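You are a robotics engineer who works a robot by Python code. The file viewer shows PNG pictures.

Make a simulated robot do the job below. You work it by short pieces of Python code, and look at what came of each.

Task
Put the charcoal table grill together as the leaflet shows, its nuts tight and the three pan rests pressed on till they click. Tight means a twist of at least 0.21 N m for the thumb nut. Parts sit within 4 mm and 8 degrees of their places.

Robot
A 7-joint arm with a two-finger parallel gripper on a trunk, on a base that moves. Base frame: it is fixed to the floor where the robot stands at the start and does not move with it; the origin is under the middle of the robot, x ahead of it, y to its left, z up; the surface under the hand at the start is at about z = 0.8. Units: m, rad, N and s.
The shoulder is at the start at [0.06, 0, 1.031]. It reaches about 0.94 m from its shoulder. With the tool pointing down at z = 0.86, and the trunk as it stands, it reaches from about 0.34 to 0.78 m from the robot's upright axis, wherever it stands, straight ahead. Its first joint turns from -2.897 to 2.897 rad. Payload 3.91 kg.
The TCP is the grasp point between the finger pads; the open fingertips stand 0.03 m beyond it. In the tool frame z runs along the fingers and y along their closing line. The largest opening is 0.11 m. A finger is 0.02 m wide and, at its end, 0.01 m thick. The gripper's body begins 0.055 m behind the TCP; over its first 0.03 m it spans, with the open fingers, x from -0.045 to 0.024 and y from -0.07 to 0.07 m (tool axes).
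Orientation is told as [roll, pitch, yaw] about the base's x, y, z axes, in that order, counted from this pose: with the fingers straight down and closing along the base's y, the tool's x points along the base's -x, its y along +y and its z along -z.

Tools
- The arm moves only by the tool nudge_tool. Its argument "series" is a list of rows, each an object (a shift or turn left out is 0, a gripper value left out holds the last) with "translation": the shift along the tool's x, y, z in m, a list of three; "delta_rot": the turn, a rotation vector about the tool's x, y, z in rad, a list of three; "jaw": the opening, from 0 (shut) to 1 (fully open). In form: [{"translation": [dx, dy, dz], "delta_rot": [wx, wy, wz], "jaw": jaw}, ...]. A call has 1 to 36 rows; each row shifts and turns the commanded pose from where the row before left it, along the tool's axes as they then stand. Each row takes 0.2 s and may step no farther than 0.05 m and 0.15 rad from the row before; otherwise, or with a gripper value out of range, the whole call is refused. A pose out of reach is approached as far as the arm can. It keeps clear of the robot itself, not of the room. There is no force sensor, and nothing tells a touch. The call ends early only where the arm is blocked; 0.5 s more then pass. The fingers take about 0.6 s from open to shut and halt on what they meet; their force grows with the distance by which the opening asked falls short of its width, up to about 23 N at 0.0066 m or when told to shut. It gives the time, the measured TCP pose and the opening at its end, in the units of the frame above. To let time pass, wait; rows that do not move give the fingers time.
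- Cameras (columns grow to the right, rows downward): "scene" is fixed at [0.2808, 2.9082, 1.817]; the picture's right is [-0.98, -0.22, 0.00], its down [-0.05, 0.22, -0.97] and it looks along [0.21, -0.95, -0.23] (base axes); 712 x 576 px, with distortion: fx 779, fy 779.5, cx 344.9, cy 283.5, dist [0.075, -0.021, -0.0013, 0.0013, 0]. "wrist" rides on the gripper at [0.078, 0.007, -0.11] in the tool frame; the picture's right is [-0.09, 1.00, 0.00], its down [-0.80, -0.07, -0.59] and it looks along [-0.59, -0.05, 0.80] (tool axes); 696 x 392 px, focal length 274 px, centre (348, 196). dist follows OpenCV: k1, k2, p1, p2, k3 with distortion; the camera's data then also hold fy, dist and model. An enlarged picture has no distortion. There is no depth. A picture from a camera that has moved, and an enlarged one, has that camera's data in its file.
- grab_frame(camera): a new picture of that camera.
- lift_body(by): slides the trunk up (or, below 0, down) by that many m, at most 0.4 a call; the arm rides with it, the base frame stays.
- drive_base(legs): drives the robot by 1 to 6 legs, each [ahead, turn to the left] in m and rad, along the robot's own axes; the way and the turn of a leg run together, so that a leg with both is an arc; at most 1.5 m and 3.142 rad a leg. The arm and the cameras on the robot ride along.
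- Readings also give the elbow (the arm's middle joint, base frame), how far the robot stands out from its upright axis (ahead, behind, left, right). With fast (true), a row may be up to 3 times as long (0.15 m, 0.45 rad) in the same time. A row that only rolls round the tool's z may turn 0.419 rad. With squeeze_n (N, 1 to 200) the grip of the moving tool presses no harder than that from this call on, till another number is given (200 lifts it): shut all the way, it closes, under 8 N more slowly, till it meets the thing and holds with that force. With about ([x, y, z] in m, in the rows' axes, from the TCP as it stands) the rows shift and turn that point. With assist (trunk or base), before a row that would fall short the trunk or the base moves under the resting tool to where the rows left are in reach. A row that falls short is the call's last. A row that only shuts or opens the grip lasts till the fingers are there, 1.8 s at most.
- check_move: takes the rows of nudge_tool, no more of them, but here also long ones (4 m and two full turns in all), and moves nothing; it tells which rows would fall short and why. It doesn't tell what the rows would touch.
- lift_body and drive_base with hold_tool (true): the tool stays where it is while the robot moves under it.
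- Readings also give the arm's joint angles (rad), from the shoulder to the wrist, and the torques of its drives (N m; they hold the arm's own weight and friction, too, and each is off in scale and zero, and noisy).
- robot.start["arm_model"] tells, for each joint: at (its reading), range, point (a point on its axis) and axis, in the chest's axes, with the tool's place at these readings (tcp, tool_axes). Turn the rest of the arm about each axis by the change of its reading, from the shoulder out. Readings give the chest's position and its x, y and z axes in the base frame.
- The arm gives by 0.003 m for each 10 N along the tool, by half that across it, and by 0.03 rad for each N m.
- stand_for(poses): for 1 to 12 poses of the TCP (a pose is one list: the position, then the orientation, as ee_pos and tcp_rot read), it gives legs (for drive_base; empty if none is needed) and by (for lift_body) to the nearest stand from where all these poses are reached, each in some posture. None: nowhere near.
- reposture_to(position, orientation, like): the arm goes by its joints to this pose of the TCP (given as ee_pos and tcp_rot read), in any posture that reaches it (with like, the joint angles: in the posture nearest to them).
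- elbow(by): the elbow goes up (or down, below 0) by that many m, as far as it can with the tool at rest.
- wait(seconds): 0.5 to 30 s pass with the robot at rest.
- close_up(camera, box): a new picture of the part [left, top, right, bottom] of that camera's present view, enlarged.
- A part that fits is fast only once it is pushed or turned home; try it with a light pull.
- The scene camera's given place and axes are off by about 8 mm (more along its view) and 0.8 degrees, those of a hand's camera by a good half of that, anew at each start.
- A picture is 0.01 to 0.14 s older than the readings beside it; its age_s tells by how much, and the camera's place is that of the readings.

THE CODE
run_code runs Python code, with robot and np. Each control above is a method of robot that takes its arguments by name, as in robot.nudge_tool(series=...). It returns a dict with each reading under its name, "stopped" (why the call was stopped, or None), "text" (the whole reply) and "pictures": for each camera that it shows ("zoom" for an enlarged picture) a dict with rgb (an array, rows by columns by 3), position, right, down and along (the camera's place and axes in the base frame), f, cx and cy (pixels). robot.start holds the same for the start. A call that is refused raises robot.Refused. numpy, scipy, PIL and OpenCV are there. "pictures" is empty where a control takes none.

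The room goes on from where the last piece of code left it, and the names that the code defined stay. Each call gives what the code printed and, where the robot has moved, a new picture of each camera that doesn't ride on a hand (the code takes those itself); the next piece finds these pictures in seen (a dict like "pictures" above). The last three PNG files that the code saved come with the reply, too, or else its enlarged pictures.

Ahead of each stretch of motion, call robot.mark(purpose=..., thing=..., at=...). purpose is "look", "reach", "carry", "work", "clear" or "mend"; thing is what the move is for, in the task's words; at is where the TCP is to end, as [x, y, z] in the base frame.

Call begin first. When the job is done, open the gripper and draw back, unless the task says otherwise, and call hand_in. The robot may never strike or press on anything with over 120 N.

Request:
begin()

```text
The code runs in /workdir/runs/start0.
clock: 0.0
ee_pos: [0.1801, -0.2848, 1.1295]
tcp_rot: [0.001, 0.0, -0.001]
finger_gap: 0.11
joint angles: [0.222, -0.288, -0.77, 2.089, -0.209, 1.269, -0.908]
joint torques: [0.4, -1.09, 1.53, -7.92, 0.01, 0.07, 0.01]
elbow: [-0.0279, -0.0111, 1.4037]
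trunk travel left (down, up): [-0.476, 0.134]
robot x, y, heading: [-0.0001, -0.0008, -0.0]
stands out: [0.25, 0.25, 0.258, 0.354]
chest position: [0.0012, 0.0005, 1.0307]
chest axes: [[1.0, 0.0, 0.0], [0.0, 1.0, 0.0], [0.0, 0.0, 1.0]]
at 0 s; pictures: scene
```

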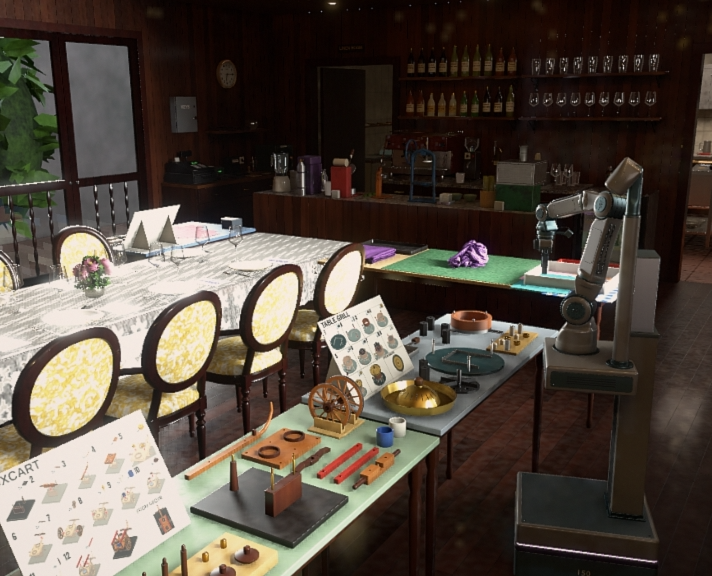

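```python
import json
from PIL import Image
print({k:v for k,v in robot.start.items() if k not in('pictures',)})
sc=robot.start['pictures']['scene']
print({k:v for k,v in sc.items() if k!='rgb'})
r=robot.close_up(camera='scene',box=[310,285,430,405])
Image.fromarray(r['pictures']['zoom']['rgb']).save('leaf.png')
print(r['text'])
r=robot.close_up(camera='scene',box=[370,295,570,435])
Image.fromarray(r['pictures']['zoom']['rgb']).save('parts.png')
print(r['text'])
r=robot.grab_frame(camera='wrist')
Image.fromarray(r['pictures']['wrist']['rgb']).save('w0.png')
print({k:v for k,v in r['pictures']['wrist'].items() if k!='rgb'})
```

```text
{'stopped': None, 'text': 'clock: 0.0\nee_pos: [0.1801, -0.2848, 1.1295]\ntcp_rot: [0.001, 0.0, -0.001]\nfinger_gap: 0.11\njoint angles: [0.222, -0.288, -0.77, 2.089, -0.209, 1.269, -0.908]\njoint torques: [0.4, -1.09, 1.53, -7.92, 0.01, 0.07, 0.01]\nelbow: [-0.0279, -0.0111, 1.4037]\ntrunk travel left (down, up): [-0.476, 0.134]\nrobot x, y, heading: [-0.0001, -0.0008, -0.0]\nstands out: [0.25, 0.25, 0.258, 0.354]\nchest position: [0.0012, 0.0005, 1.0307]\nchest axes: [[1.0, 0.0, 0.0], [0.0, 1.0, 0.0], [0.0, 0.0, 1.0]]', 'clock': 0.0, 'ee_pos': [0.1801, -0.2848, 1.1295], 'tcp_rot': [0.001, 0.0, -0.001], 'finger_gap': 0.11, 'joint angles': [0.222, -0.288, -0.77, 2.089, -0.209, 1.269, -0.908], 'joint torques': [0.4, -1.09, 1.53, -7.92, 0.01, 0.07, 0.01], 'elbow': [-0.0279, -0.0111, 1.4037], 'trunk travel left (down, up)': [-0.476, 0.134], 'robot x, y, heading': [-0.0001, -0.0008, -0.0], 'stands out': [0.25, 0.25, 0.258, 0.354], 'chest position': [0.0012, 0.0005, 1.0307], 'chest axes': [[1.0, 0.0, 0.0], [0.0, 1.0, 0.0], [0.0, 0.0, 1.0]], 'arm_model': {'at': [0.22218, -0.2885, -0.76934, 2.08864, -0.20874, 1.26938, -0.90757], 'range': [[-2.86234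, 2.86234], [-1.46608, 2.05949], [-2.56563, 2.56563], [0.03491, 2.56563], [-2.86234, 2.86234], [-2.00713, 2.00713], [-3.00197, 3.00197]], 'point': [[0.06, 0.0, -0.1599], [0.06, 0.0, 0.0001], [0.0284, 0.0071, 0.1094], [-0.0258, -0.0076, 0.3721], [0.0406, -0.1053, 0.3741], [0.1805, -0.2844, 0.3034], [0.1805, -0.2844, 0.2334]], 'axis': [[0.0, 0.0, -1.0], [0.2204, 0.9754, 0.0], [-0.2774, 0.0627, 0.9587], [0.8089, 0.5537, 0.1979], [0.5878, -0.7525, -0.2971], [0.7881, 0.6156, 0.0], [-0.0001, 0.0001, -1.0]], 'slides': [False, False, False, False, False, False, False], 'tcp': [0.1805, -0.2844, 0.0984], 'tool_axes': [[-1.0, 0.0001, 0.0001], [0.0001, 1.0, 0.0001], [-0.0001, 0.0001, -1.0]]}}
{'position': array([0.2808, 2.9082, 1.817 ]), 'right': array([-0.9762, -0.2169,  0.    ]), 'down': array([-0.0498,  0.2242, -0.9733]), 'along': array([ 0.2111, -0.9501, -0.2297]), 'f': 779.0, 'cx': 344.9, 'cy': 283.5, 'fy': 779.5, 'dist': array([ 0.075 , -0.021 , -0.0013,  0.0013,  0.    ]), 'model': 'radial', 'age_s': 0.022}
4.82 times; it has an f, cx and cy of its own
3.59 times; it has an f, cx and cy of its own
{'position': array([ 0.103 , -0.277 ,  1.2399]), 'right': array([ 8.730e-02,  9.962e-01, -9.000e-04]), 'down': array([ 0.801 , -0.0696,  0.5946]), 'along': array([ 0.5922, -0.0526, -0.804 ]), 'f': 274.4, 'cx': 348.0, 'cy': 196.0, 'age_s': 0.03}
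at 0 s; pictures: leaf.png, parts.png, w0.png
```

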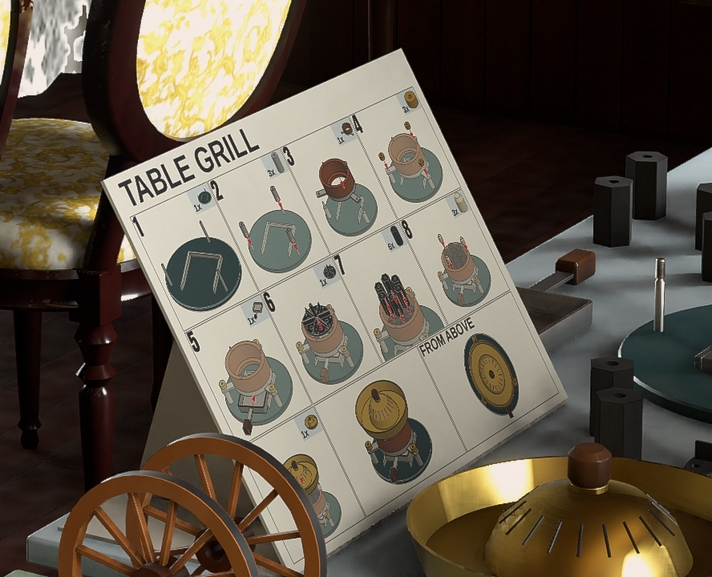

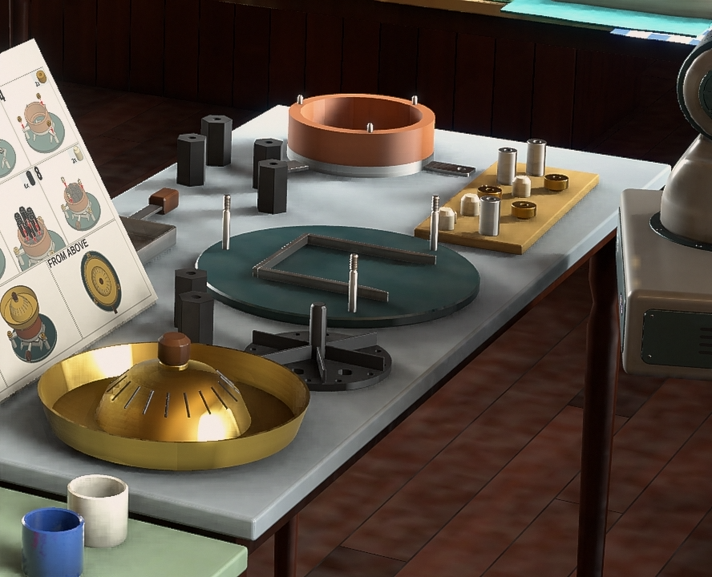

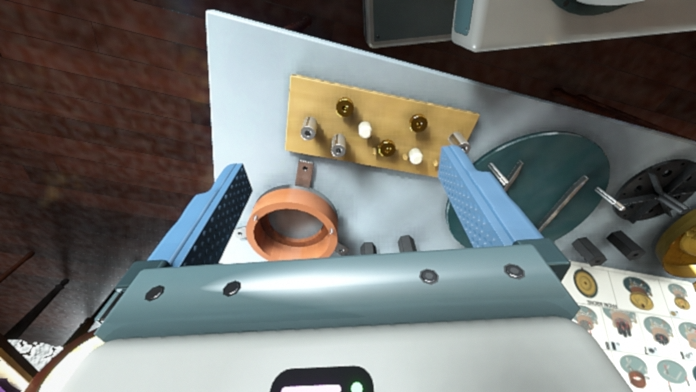

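```python
def zoom(cam,box,name,scale=1):
    r=robot.close_up(camera=cam,box=box)
    p=r['pictures']['zoom']
    im=Image.fromarray(p['rgb'])
    if scale!=1: im=im.resize((int(im.width*scale),int(im.height*scale)),Image.LANCZOS)
    im.save(name)
    return p
p=zoom('scene',[318,305,378,355],'l1.png',1.5)
p=zoom('scene',[355,295,415,345],'l2.png',1.5)
p=zoom('scene',[335,345,415,405],'l3.png',1.5)
print(p['rgb'].shape,{k:v for k,v in p.items() if k!='rgb'})
```

```text
(577, 712, 3) {'position': array([0.2808, 2.9082, 1.817 ]), 'right': array([-0.9762, -0.2169,  0.    ]), 'down': array([-0.0498,  0.2242, -0.9733]), 'along': array([ 0.2111, -0.9501, -0.2297]), 'f': 6938.0, 'cx': 88.2, 'cy': -525.2, 'age_s': 0.022}
at 0 s; pictures: l1.png, l2.png, l3.png
```

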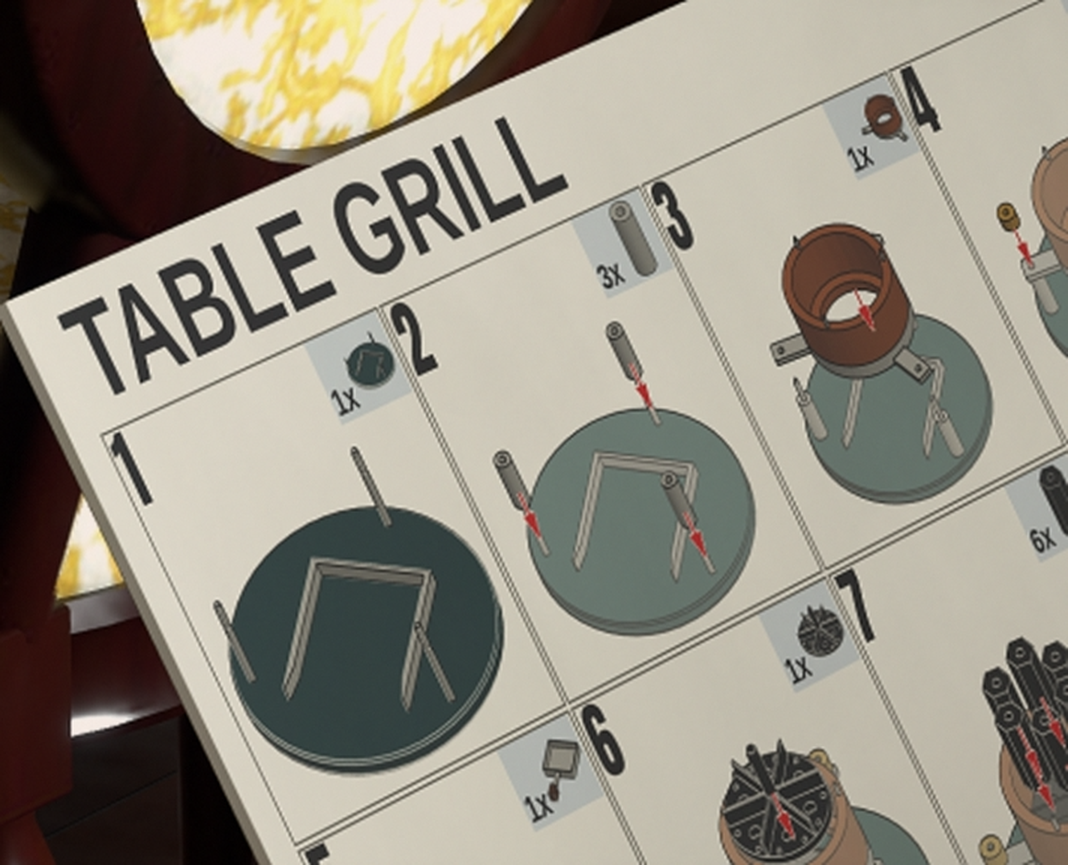

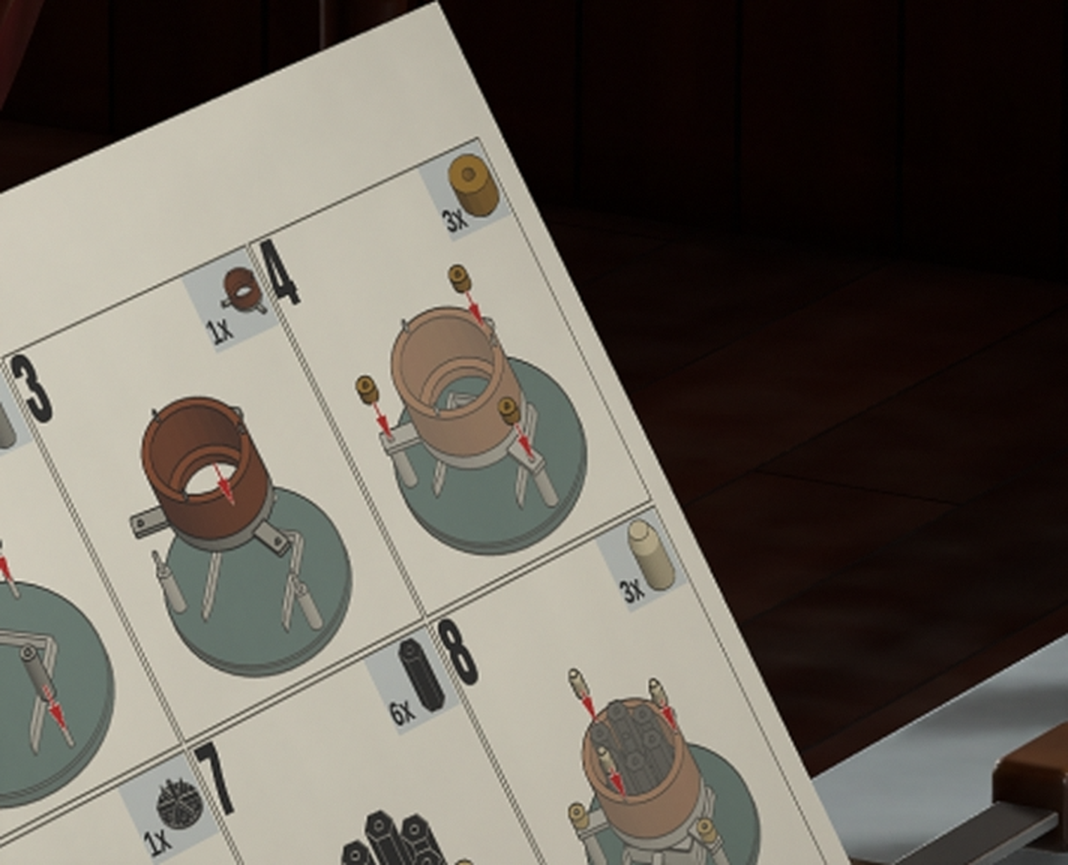

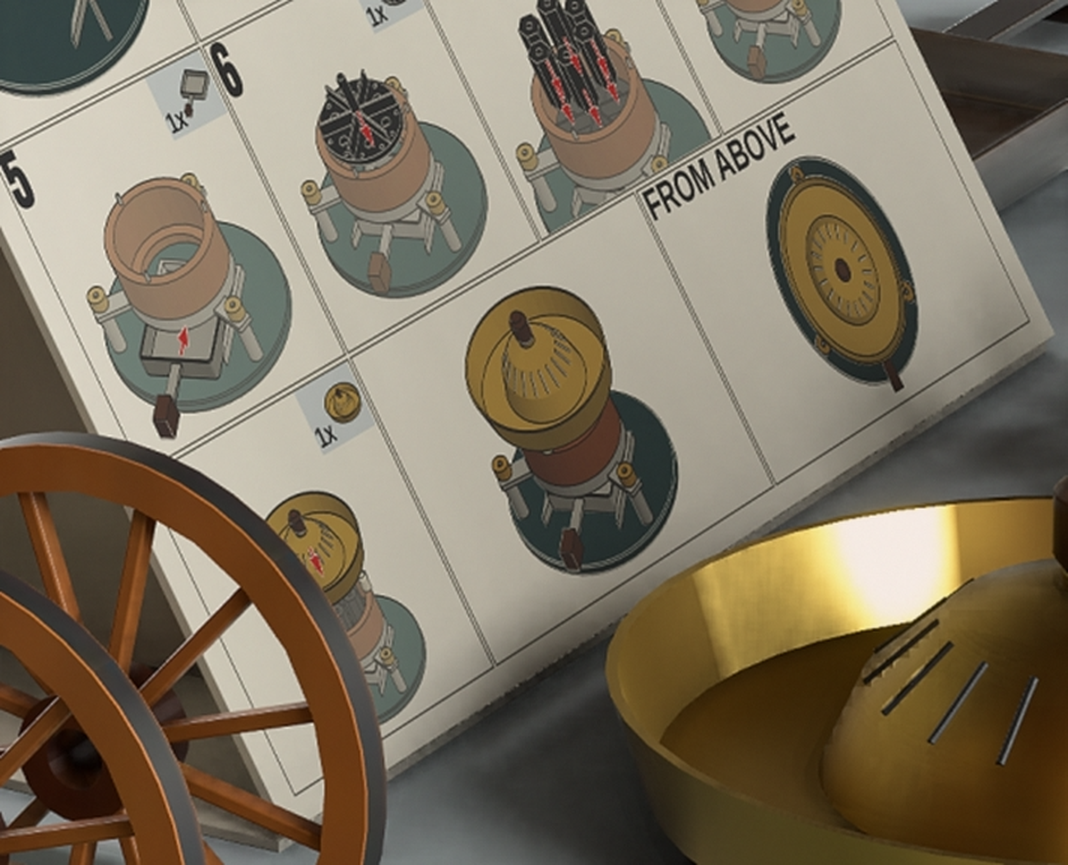

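```python
Z={}
Z['tray']=zoom('scene',[480,318,545,370],'a.png',1.5)
Z['pot']=zoom('scene',[435,300,510,360],'b.png',1.5)
Z['base']=zoom('scene',[415,335,510,400],'c.png',1.5)
```

```text
at 0 s; pictures: a.png, b.png, c.png
```

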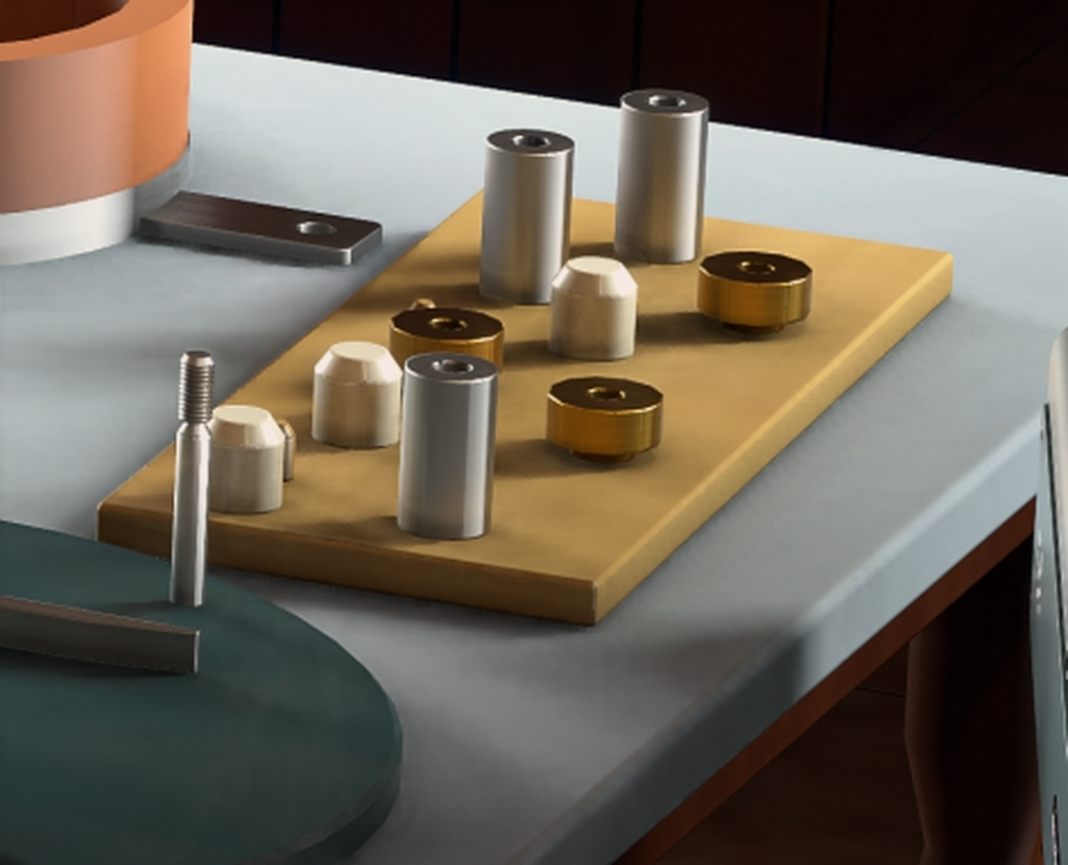

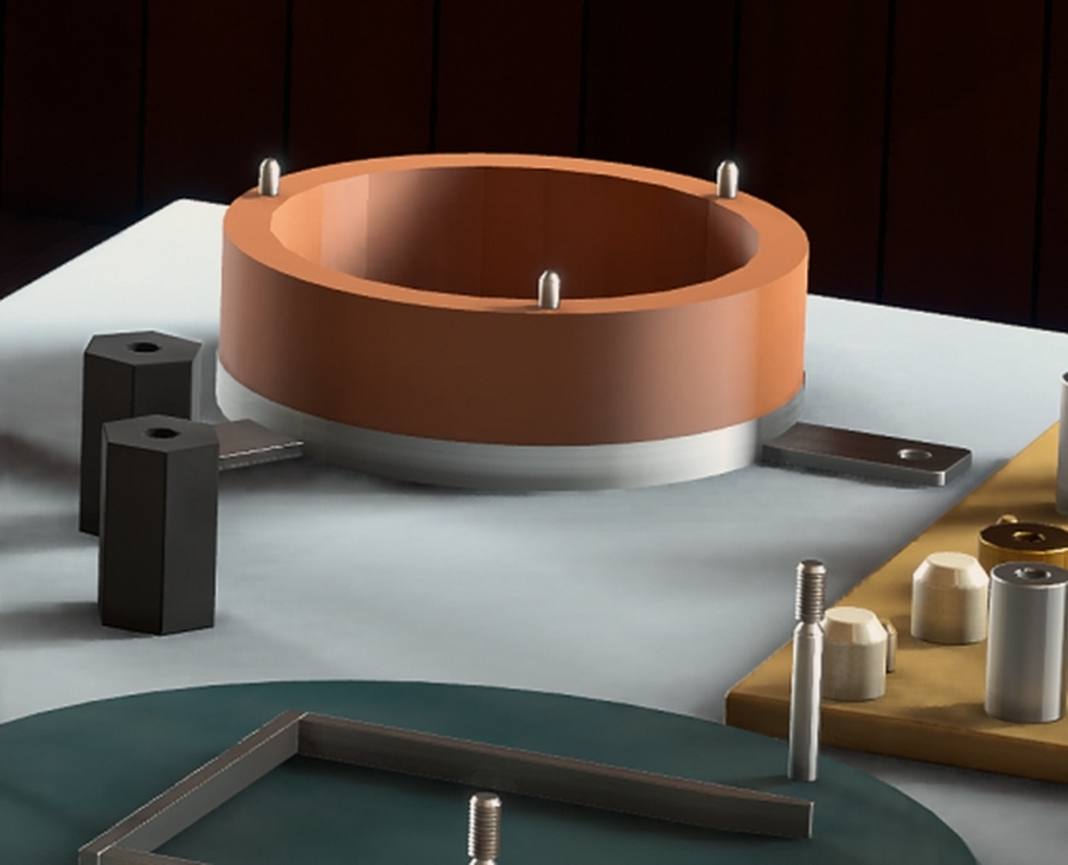

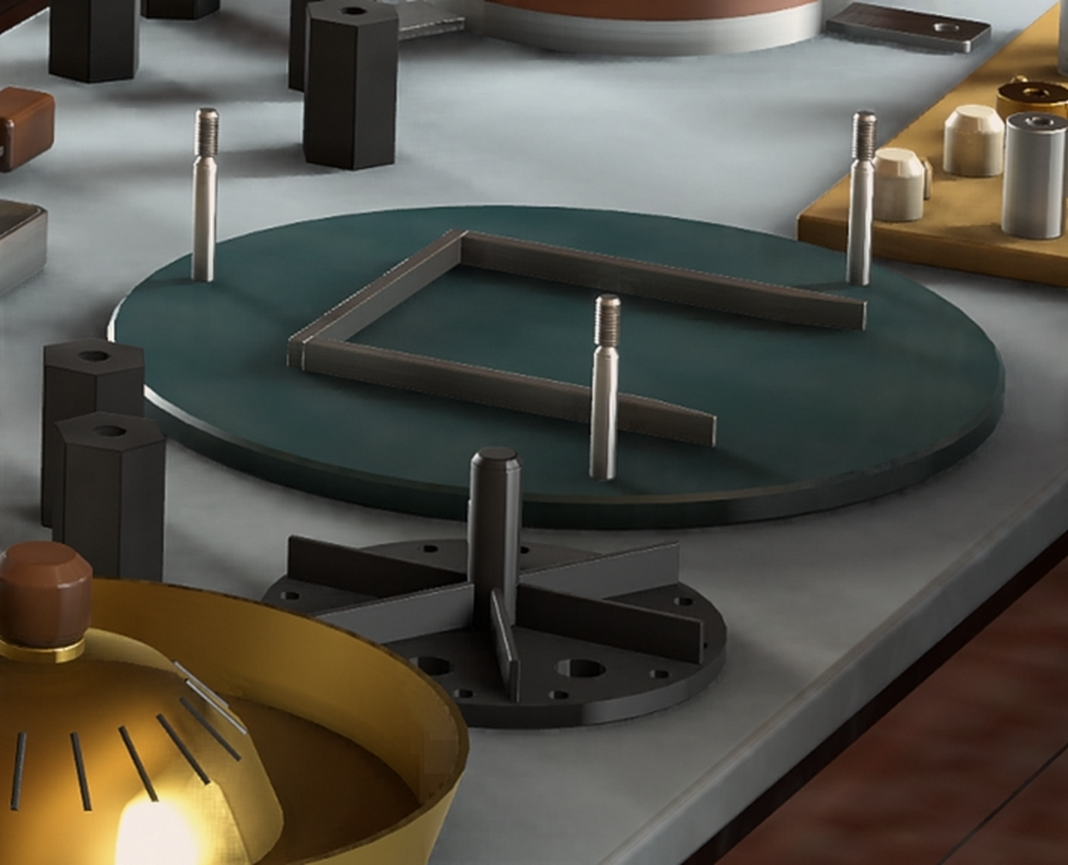

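```python
Z['grate']=zoom('scene',[410,355,490,415],'a.png',1.5)
Z['pan']=zoom('scene',[375,365,465,430],'b.png',1.5)
Z['coal']=zoom('scene',[395,305,470,365],'c.png',1.5)
```

```text
at 0 s; pictures: a.png, b.png, c.png
```

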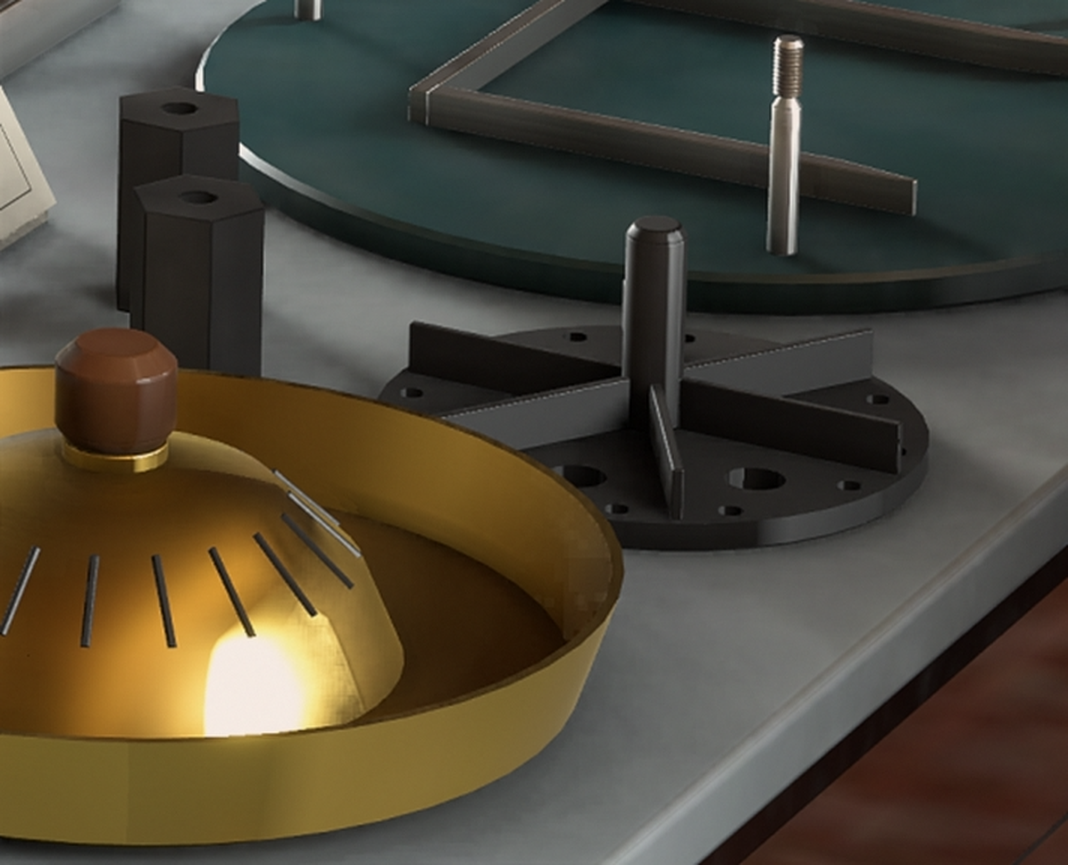

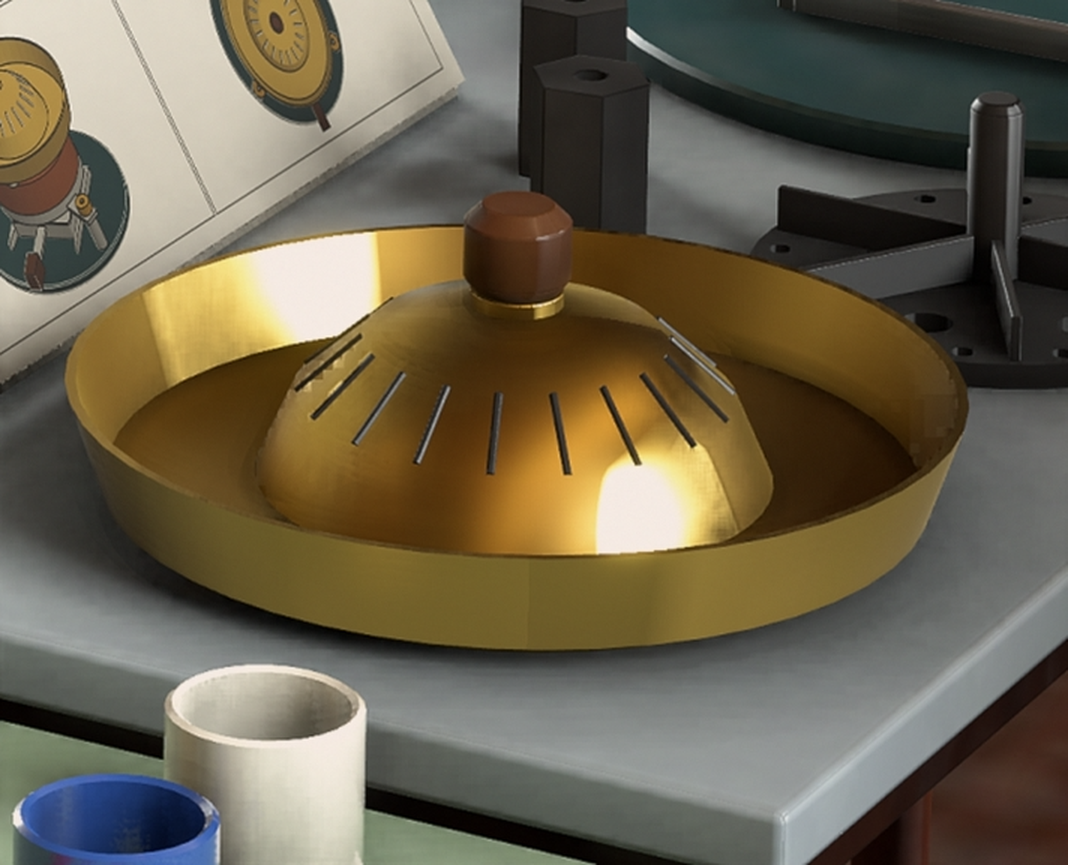

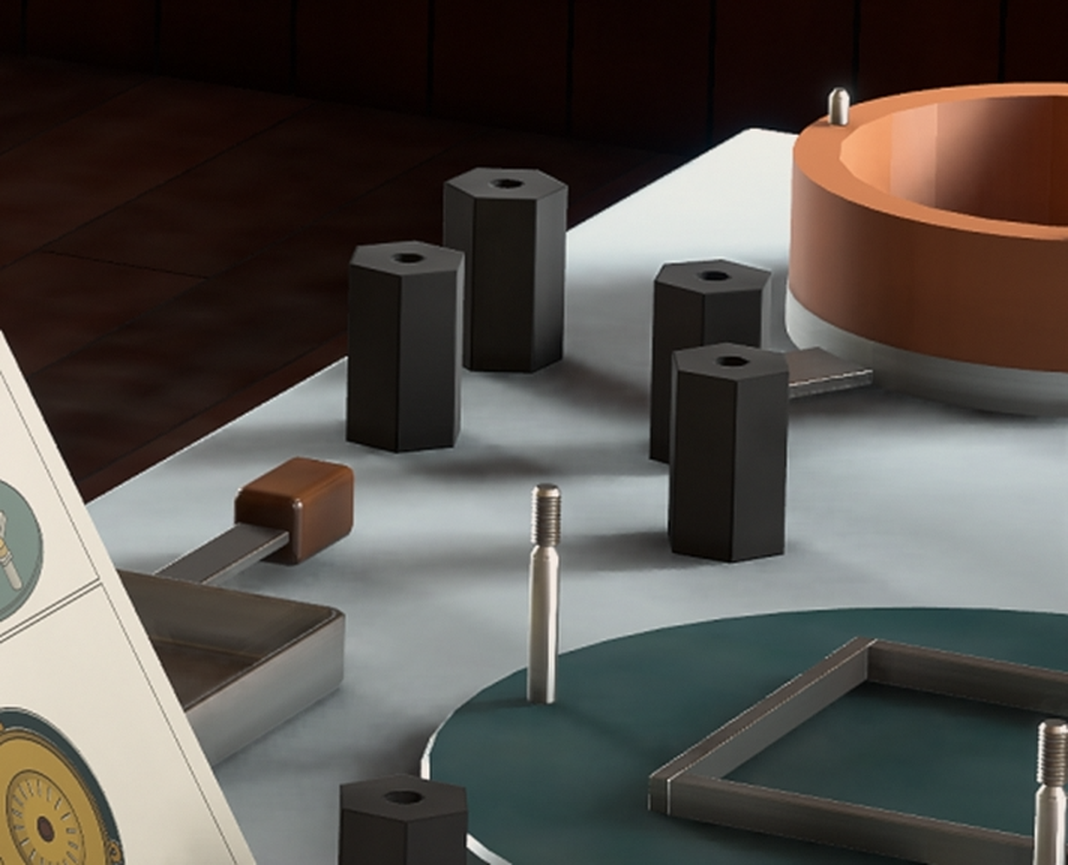

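```python
Z['w_tray']=zoom('wrist',[275,65,490,190],'a.png',1.5)
Z['w_pot']=zoom('wrist',[225,150,425,270],'b.png',1.5)
Z['w_base']=zoom('wrist',[435,120,696,280],'c.png',1.5)
for k in ['w_tray','w_pot','w_base']: print(Z[k]['rgb'].shape,{a:b for a,b in Z[k].items() if a!='rgb'})
```

```text
(392, 696, 3) {'position': array([ 0.103 , -0.277 ,  1.2399]), 'right': array([ 8.730e-02,  9.962e-01, -9.000e-04]), 'down': array([ 0.801 , -0.0696,  0.5946]), 'along': array([ 0.5922, -0.0526, -0.804 ]), 'f': 860.6, 'cx': 239.8, 'cy': 410.8, 'age_s': 0.03}
(392, 696, 3) {'position': array([ 0.103 , -0.277 ,  1.2399]), 'right': array([ 8.730e-02,  9.962e-01, -9.000e-04]), 'down': array([ 0.801 , -0.0696,  0.5946]), 'along': array([ 0.5922, -0.0526, -0.804 ]), 'f': 896.4, 'cx': 423.1, 'cy': 150.3, 'age_s': 0.03}
(392, 696, 3) {'position': array([ 0.103 , -0.277 ,  1.2399]), 'right': array([ 8.730e-02,  9.962e-01, -9.000e-04]), 'down': array([ 0.801 , -0.0696,  0.5946]), 'along': array([ 0.5922, -0.0526, -0.804 ]), 'f': 672.3, 'cx': -156.6, 'cy': 186.2, 'age_s': 0.03}
at 0 s; pictures: a.png, b.png, c.png
```

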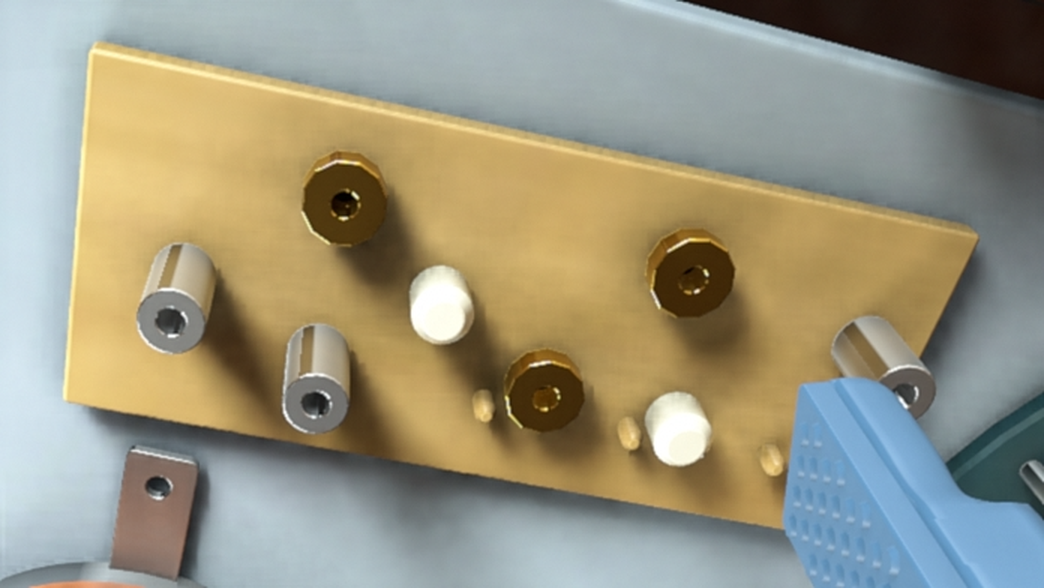

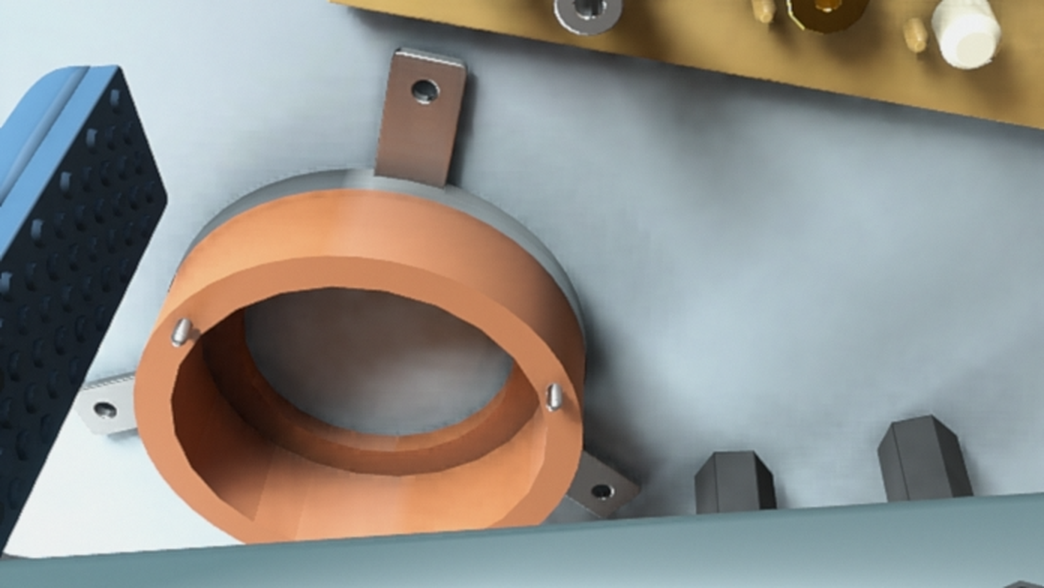

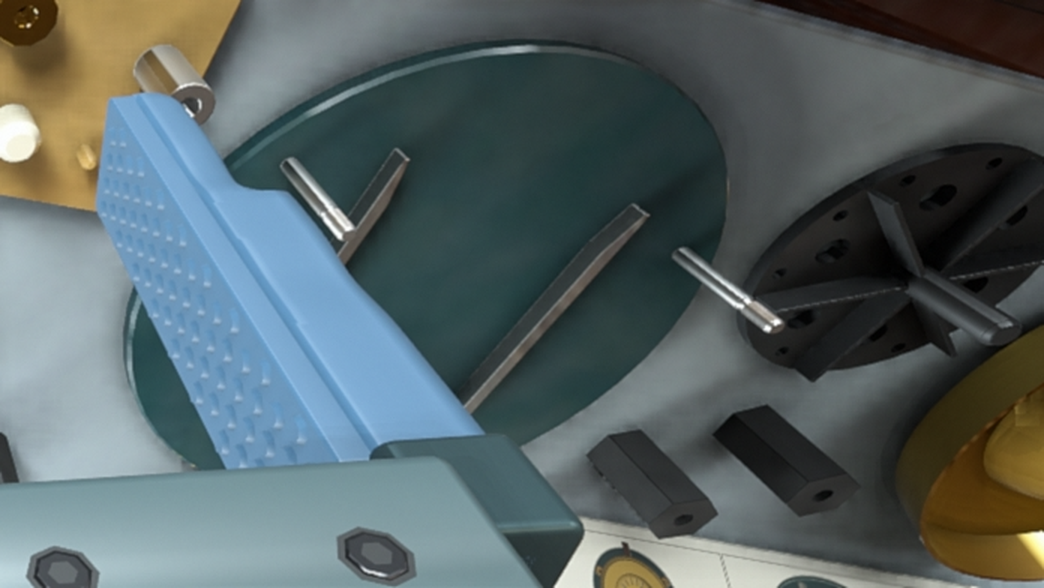

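```python
import cv2, pickle
from scipy.spatial.transform import Rotation as Rot
np.set_printoptions(precision=4,suppress=True,linewidth=160)
def camR(p):
    R=np.array([p['right'],p['down'],p['along']],float).T
    U,_,Vt=np.linalg.svd(R); return U@Vt
def ray(p,u,v,s=1.0):
    u=(u+0.5)/s-0.5 if s!=1 else u; v=(v+0.5)/s-0.5 if s!=1 else v
    if 'dist' in p and p.get('dist') is not None:
        K=np.array([[p['f'],0,p['cx']],[0,p['fy'],p['cy']],[0,0,1]])
        x,y=cv2.undistortPoints(np.array([[[u,v]]],float),K,np.array(p['dist']))[0,0]
    else:
        x=(u-p['cx'])/p['f']; y=(v-p['cy'])/p.get('fy',p['f'])
    d=camR(p)@np.array([x,y,1.]); return np.array(p['position'],float),d/np.linalg.norm(d)
def onz(p,u,v,z,s=1.0):
    o,d=ray(p,u,v,s); return o+d*(z-o[2])/d[2]
def tri(*rays):
    A=np.zeros((3,3));b=np.zeros(3)
    for o,d in rays:
        M=np.eye(3)-np.outer(d,d);A+=M;b+=M@o
    X=np.linalg.solve(A,b)
    return X,[float(np.linalg.norm((np.eye(3)-np.outer(d,d))@(X-o))) for o,d in rays]
def proj(p,X,s=1.0):
    c=camR(p).T@(np.asarray(X,float)-p['position']).T if np.ndim(X)==1 else camR(p).T@(np.asarray(X,float)-p['position']).T
    u=p['f']*c[0]/c[2]+p['cx']; v=p.get('fy',p['f'])*c[1]/c[2]+p['cy']
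    return np.array([(u+0.5)*s-0.5,(v+0.5)*s-0.5]).T
pairs={
'sl1top':(('tray',665,101),('w_tray',170,321)),
'sl2top':(('tray',530,141),('w_tray',315,403)),
'sl3top':(('tray',451,366),('w_tray',903,397)),
'nut1':(('tray',756,267),('w_tray',344,204)),
'nut2':(('tray',447,323),('w_tray',545,398)),
'nut3':(('tray',605,394),('w_tray',692,280)),
'rest1':(('tray',595,265),('w_tray',441,320)),
'rest2':(('tray',357,350),('w_tray',684,443)),
'trayA':(('tray',950,254),('w_tray',92,50)),
'trayB':(('tray',595,584),('w_tray',977,237)),
'lug0':(('pot',914,455),('w_pot',425,91)),
'pinA':(('pot',728,163),('w_pot',179,338)),
'pinB':(('pot',549,273),('w_pot',555,403)),
'studL':(('base',607,298),('w_base',773,326)),
'studLb':(('base',602,476),('w_base',680,254)),
'studRb':(('base',858,282),('w_base',289,165)),
'gratepost':(('base',496,454),('w_base',1003,332)),
'coal5':(('base',94,356),('w_base',684,520)),
'coal6':(('base',110,431),('w_base',823,496)),
}
for k,v in pairs.items():
    X,e=tri(*[ray(Z[n],a,b,1.5) for n,a,b in v]); print(k,X,np.round(e,4))
```

```text
sl1top [ 0.2474 -0.3441  0.8951] [0.0008 0.0008]
sl2top [ 0.2794 -0.3063  0.8926] [0.0005 0.0005]
sl3top [ 0.2956 -0.1293  0.8864] [0.0002 0.0002]
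nut1 [ 0.2254 -0.2926  0.8684] [0.0027 0.0027]
nut2 [ 0.2975 -0.2348  0.8651] [0.0002 0.0002]
nut3 [ 0.2604 -0.19    0.8639] [0.0016 0.0016]
rest1 [ 0.2632 -0.2668  0.8734] [0.0009 0.0009]
rest2 [ 0.3172 -0.1904  0.8694] [0.0017 0.0017]
trayA [ 0.1784 -0.3589  0.8557] [0.0049 0.0049]
trayB [ 0.2615 -0.098   0.8451] [0.0021 0.0021]
lug0 [ 0.3315 -0.3689  0.847 ] [0.0014 0.0014]
pinA [ 0.3894 -0.4553  0.9069] [0.0066 0.0066]
pinB [ 0.436  -0.3354  0.9016] [0.0073 0.0073]
studL [0.4253 0.1401 0.8968] [0.0047 0.0047]
studLb [0.4259 0.1424 0.8377] [0.0028 0.0028]
studRb [ 0.3527 -0.0623  0.844 ] [0.0014 0.0014]
gratepost [0.4509 0.2633 0.8836] [0.0051 0.0051]
coal5 [0.5858 0.1861 0.8777] [0.0072 0.0072]
coal6 [0.5727 0.2528 0.8765] [0.0067 0.0067]
at 0 s; pictures: none, as the robot has not moved
```

```python
Z['s_grip0']=zoom('scene',[515,215,575,285],'a.png',1.5)
Z['w_fl0']=zoom('wrist',[170,150,286,216],'b.png',1.5)
Z['w_fr0']=zoom('wrist',[410,135,526,201],'c.png',1.5)
def pose_R(rpy):
    return Rot.from_euler('xyz',rpy).as_matrix()@np.diag([-1.,1,-1])
T0=np.array(robot.start['ee_pos']);R0=pose_R(robot.start['tcp_rot'])
w=Z['w_fl0']
print(R0.T@(w['position']-T0), R0.T@camR(w))
for sy in(-1,1):
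  for sx in(-1,1):
    for t in (0.055,0.065):
        X=T0+R0@np.array([sx*0.01,sy*t,0.03])
        print(sx,sy,t,proj(Z['s_grip0'],X,1.5),proj(Z['w_fl0'] if sy<0 else Z['w_fr0'],X,1.5))
```

```text
[ 0.0771  0.0078 -0.1104] [[-0.0863 -0.8011 -0.5923]
 [ 0.9963 -0.0682 -0.0528]
 [ 0.0019 -0.5947  0.804 ]]
-1 -1 0.055 [439.4811 770.7174] [792.556  272.8378]
-1 -1 0.065 [439.0237 764.268 ] [650.35   283.1797]
1 -1 0.055 [501.207  773.6217] [704.8271  11.2249]
1 -1 0.065 [500.5678 767.1554] [552.1509  23.2331]
-1 1 0.055 [444.6963 844.247 ] [279.9439 288.2738]
-1 1 0.065 [445.1878 851.176 ] [433.5178 277.1051]
1 1 0.055 [508.4951 847.3485] [317.0798   7.2069]
1 1 0.065 [509.182  854.2963] [482.9456  -5.8387]
at 0 s; pictures: a.png, b.png, c.png
```

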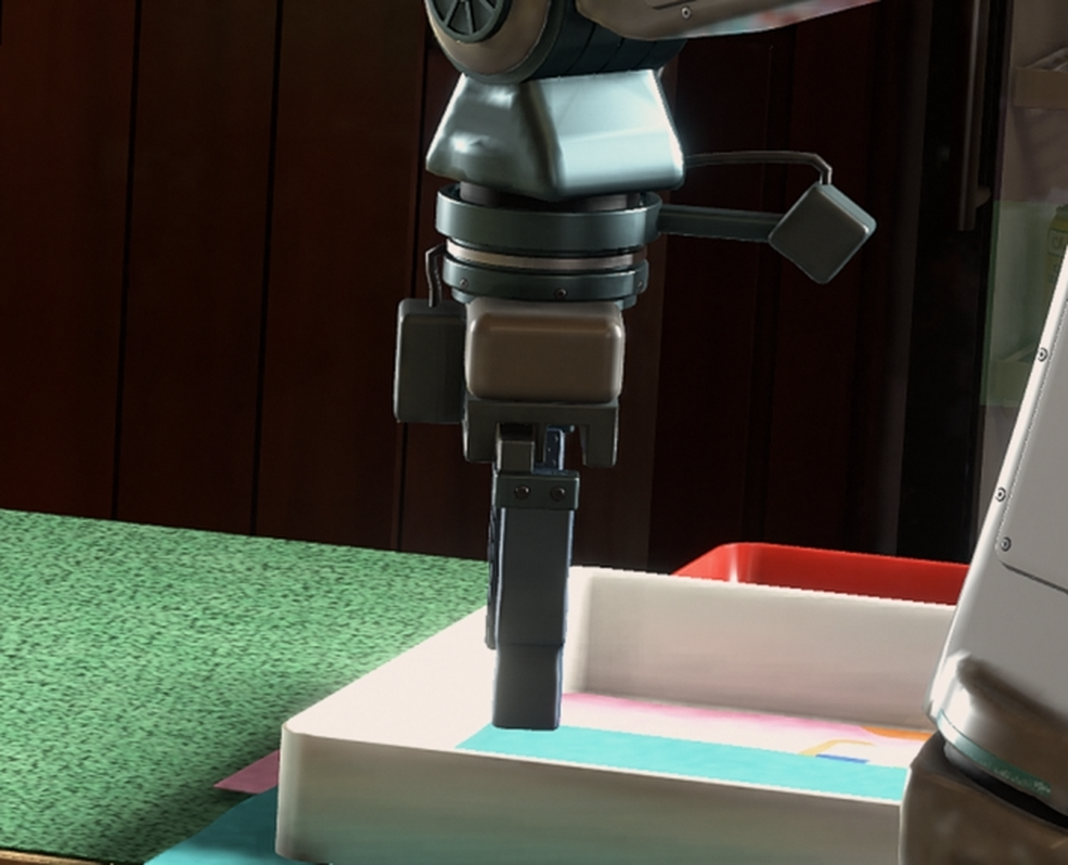

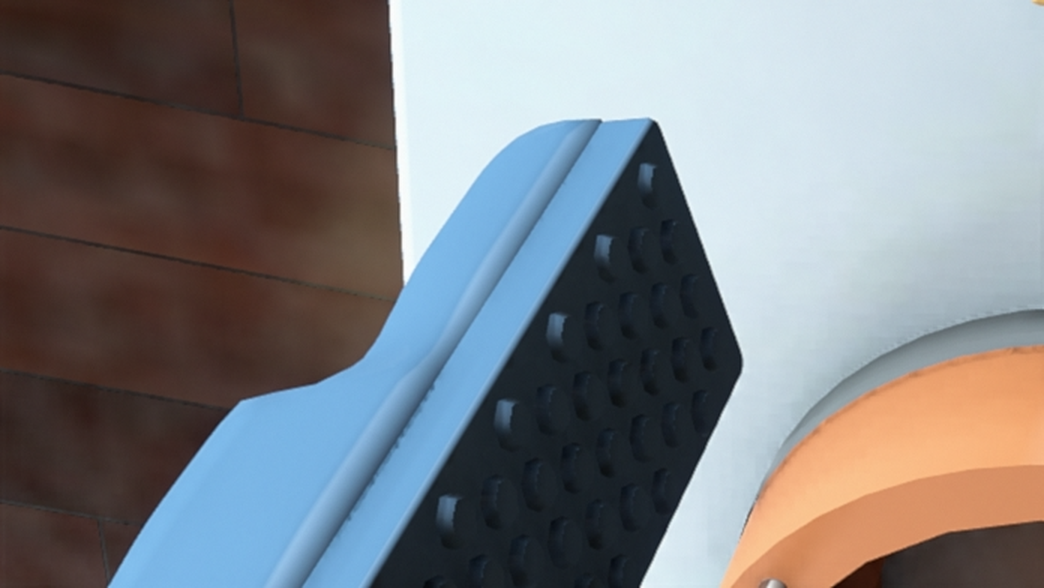

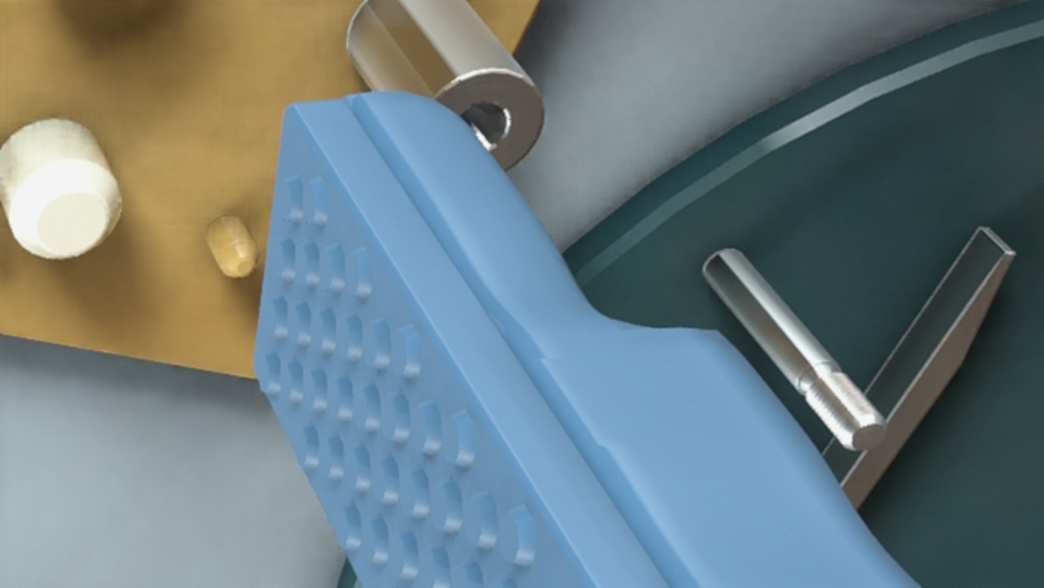

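```python
r=robot.grab_frame(camera='wrist')
print(r.keys()); print(r['text'])
print({k:v for k,v in r['pictures']['wrist'].items() if k!='rgb'})
import inspect
print([m for m in dir(robot) if not m.startswith('_')])
r=robot.check_move(series=[{"translation":[-0.11,0.155,0.24]}]); print(r['text'])
r=robot.check_move(series=[{"translation":[-0.06,-0.05,0.24]}]); print(r['text'])
r=robot.check_move(series=[{"translation":[-0.04,0.28,0.26]}]); print(r['text'])
r=robot.check_move(series=[{"translation":[-0.55,0.28,0.26]}]); print(r['text'])
```

```text
dict_keys(['stopped', 'text', 'taken', 'pictures'])
taken
{'position': array([ 0.103 , -0.277 ,  1.2399]), 'right': array([ 0.0873,  0.9962, -0.0009]), 'down': array([ 0.801 , -0.0696,  0.5946]), 'along': array([ 0.5922, -0.0526, -0.804 ]), 'f': 274.4, 'cx': 348.0, 'cy': 196.0, 'age_s': 0.03}
['Refused', 'start']
would fall short: row 1 (row 1: joint 4 at its end (1 is at the shoulder); short by 0.055 m and 0.0 rad; the last pose is in reach with the trunk moved by -0.05 m; with assist the robot looks for a place from which the rows are in reach)
every row is in reach
would fall short: row 1 (row 1: joint 4 at its end (1 is at the shoulder); short by 0.213 m and 0.0 rad; the last pose is in reach with the trunk moved by -0.2 m; with assist the robot looks for a place from which the rows are in reach)
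every row is in reach
at 0 s; pictures: scene
```

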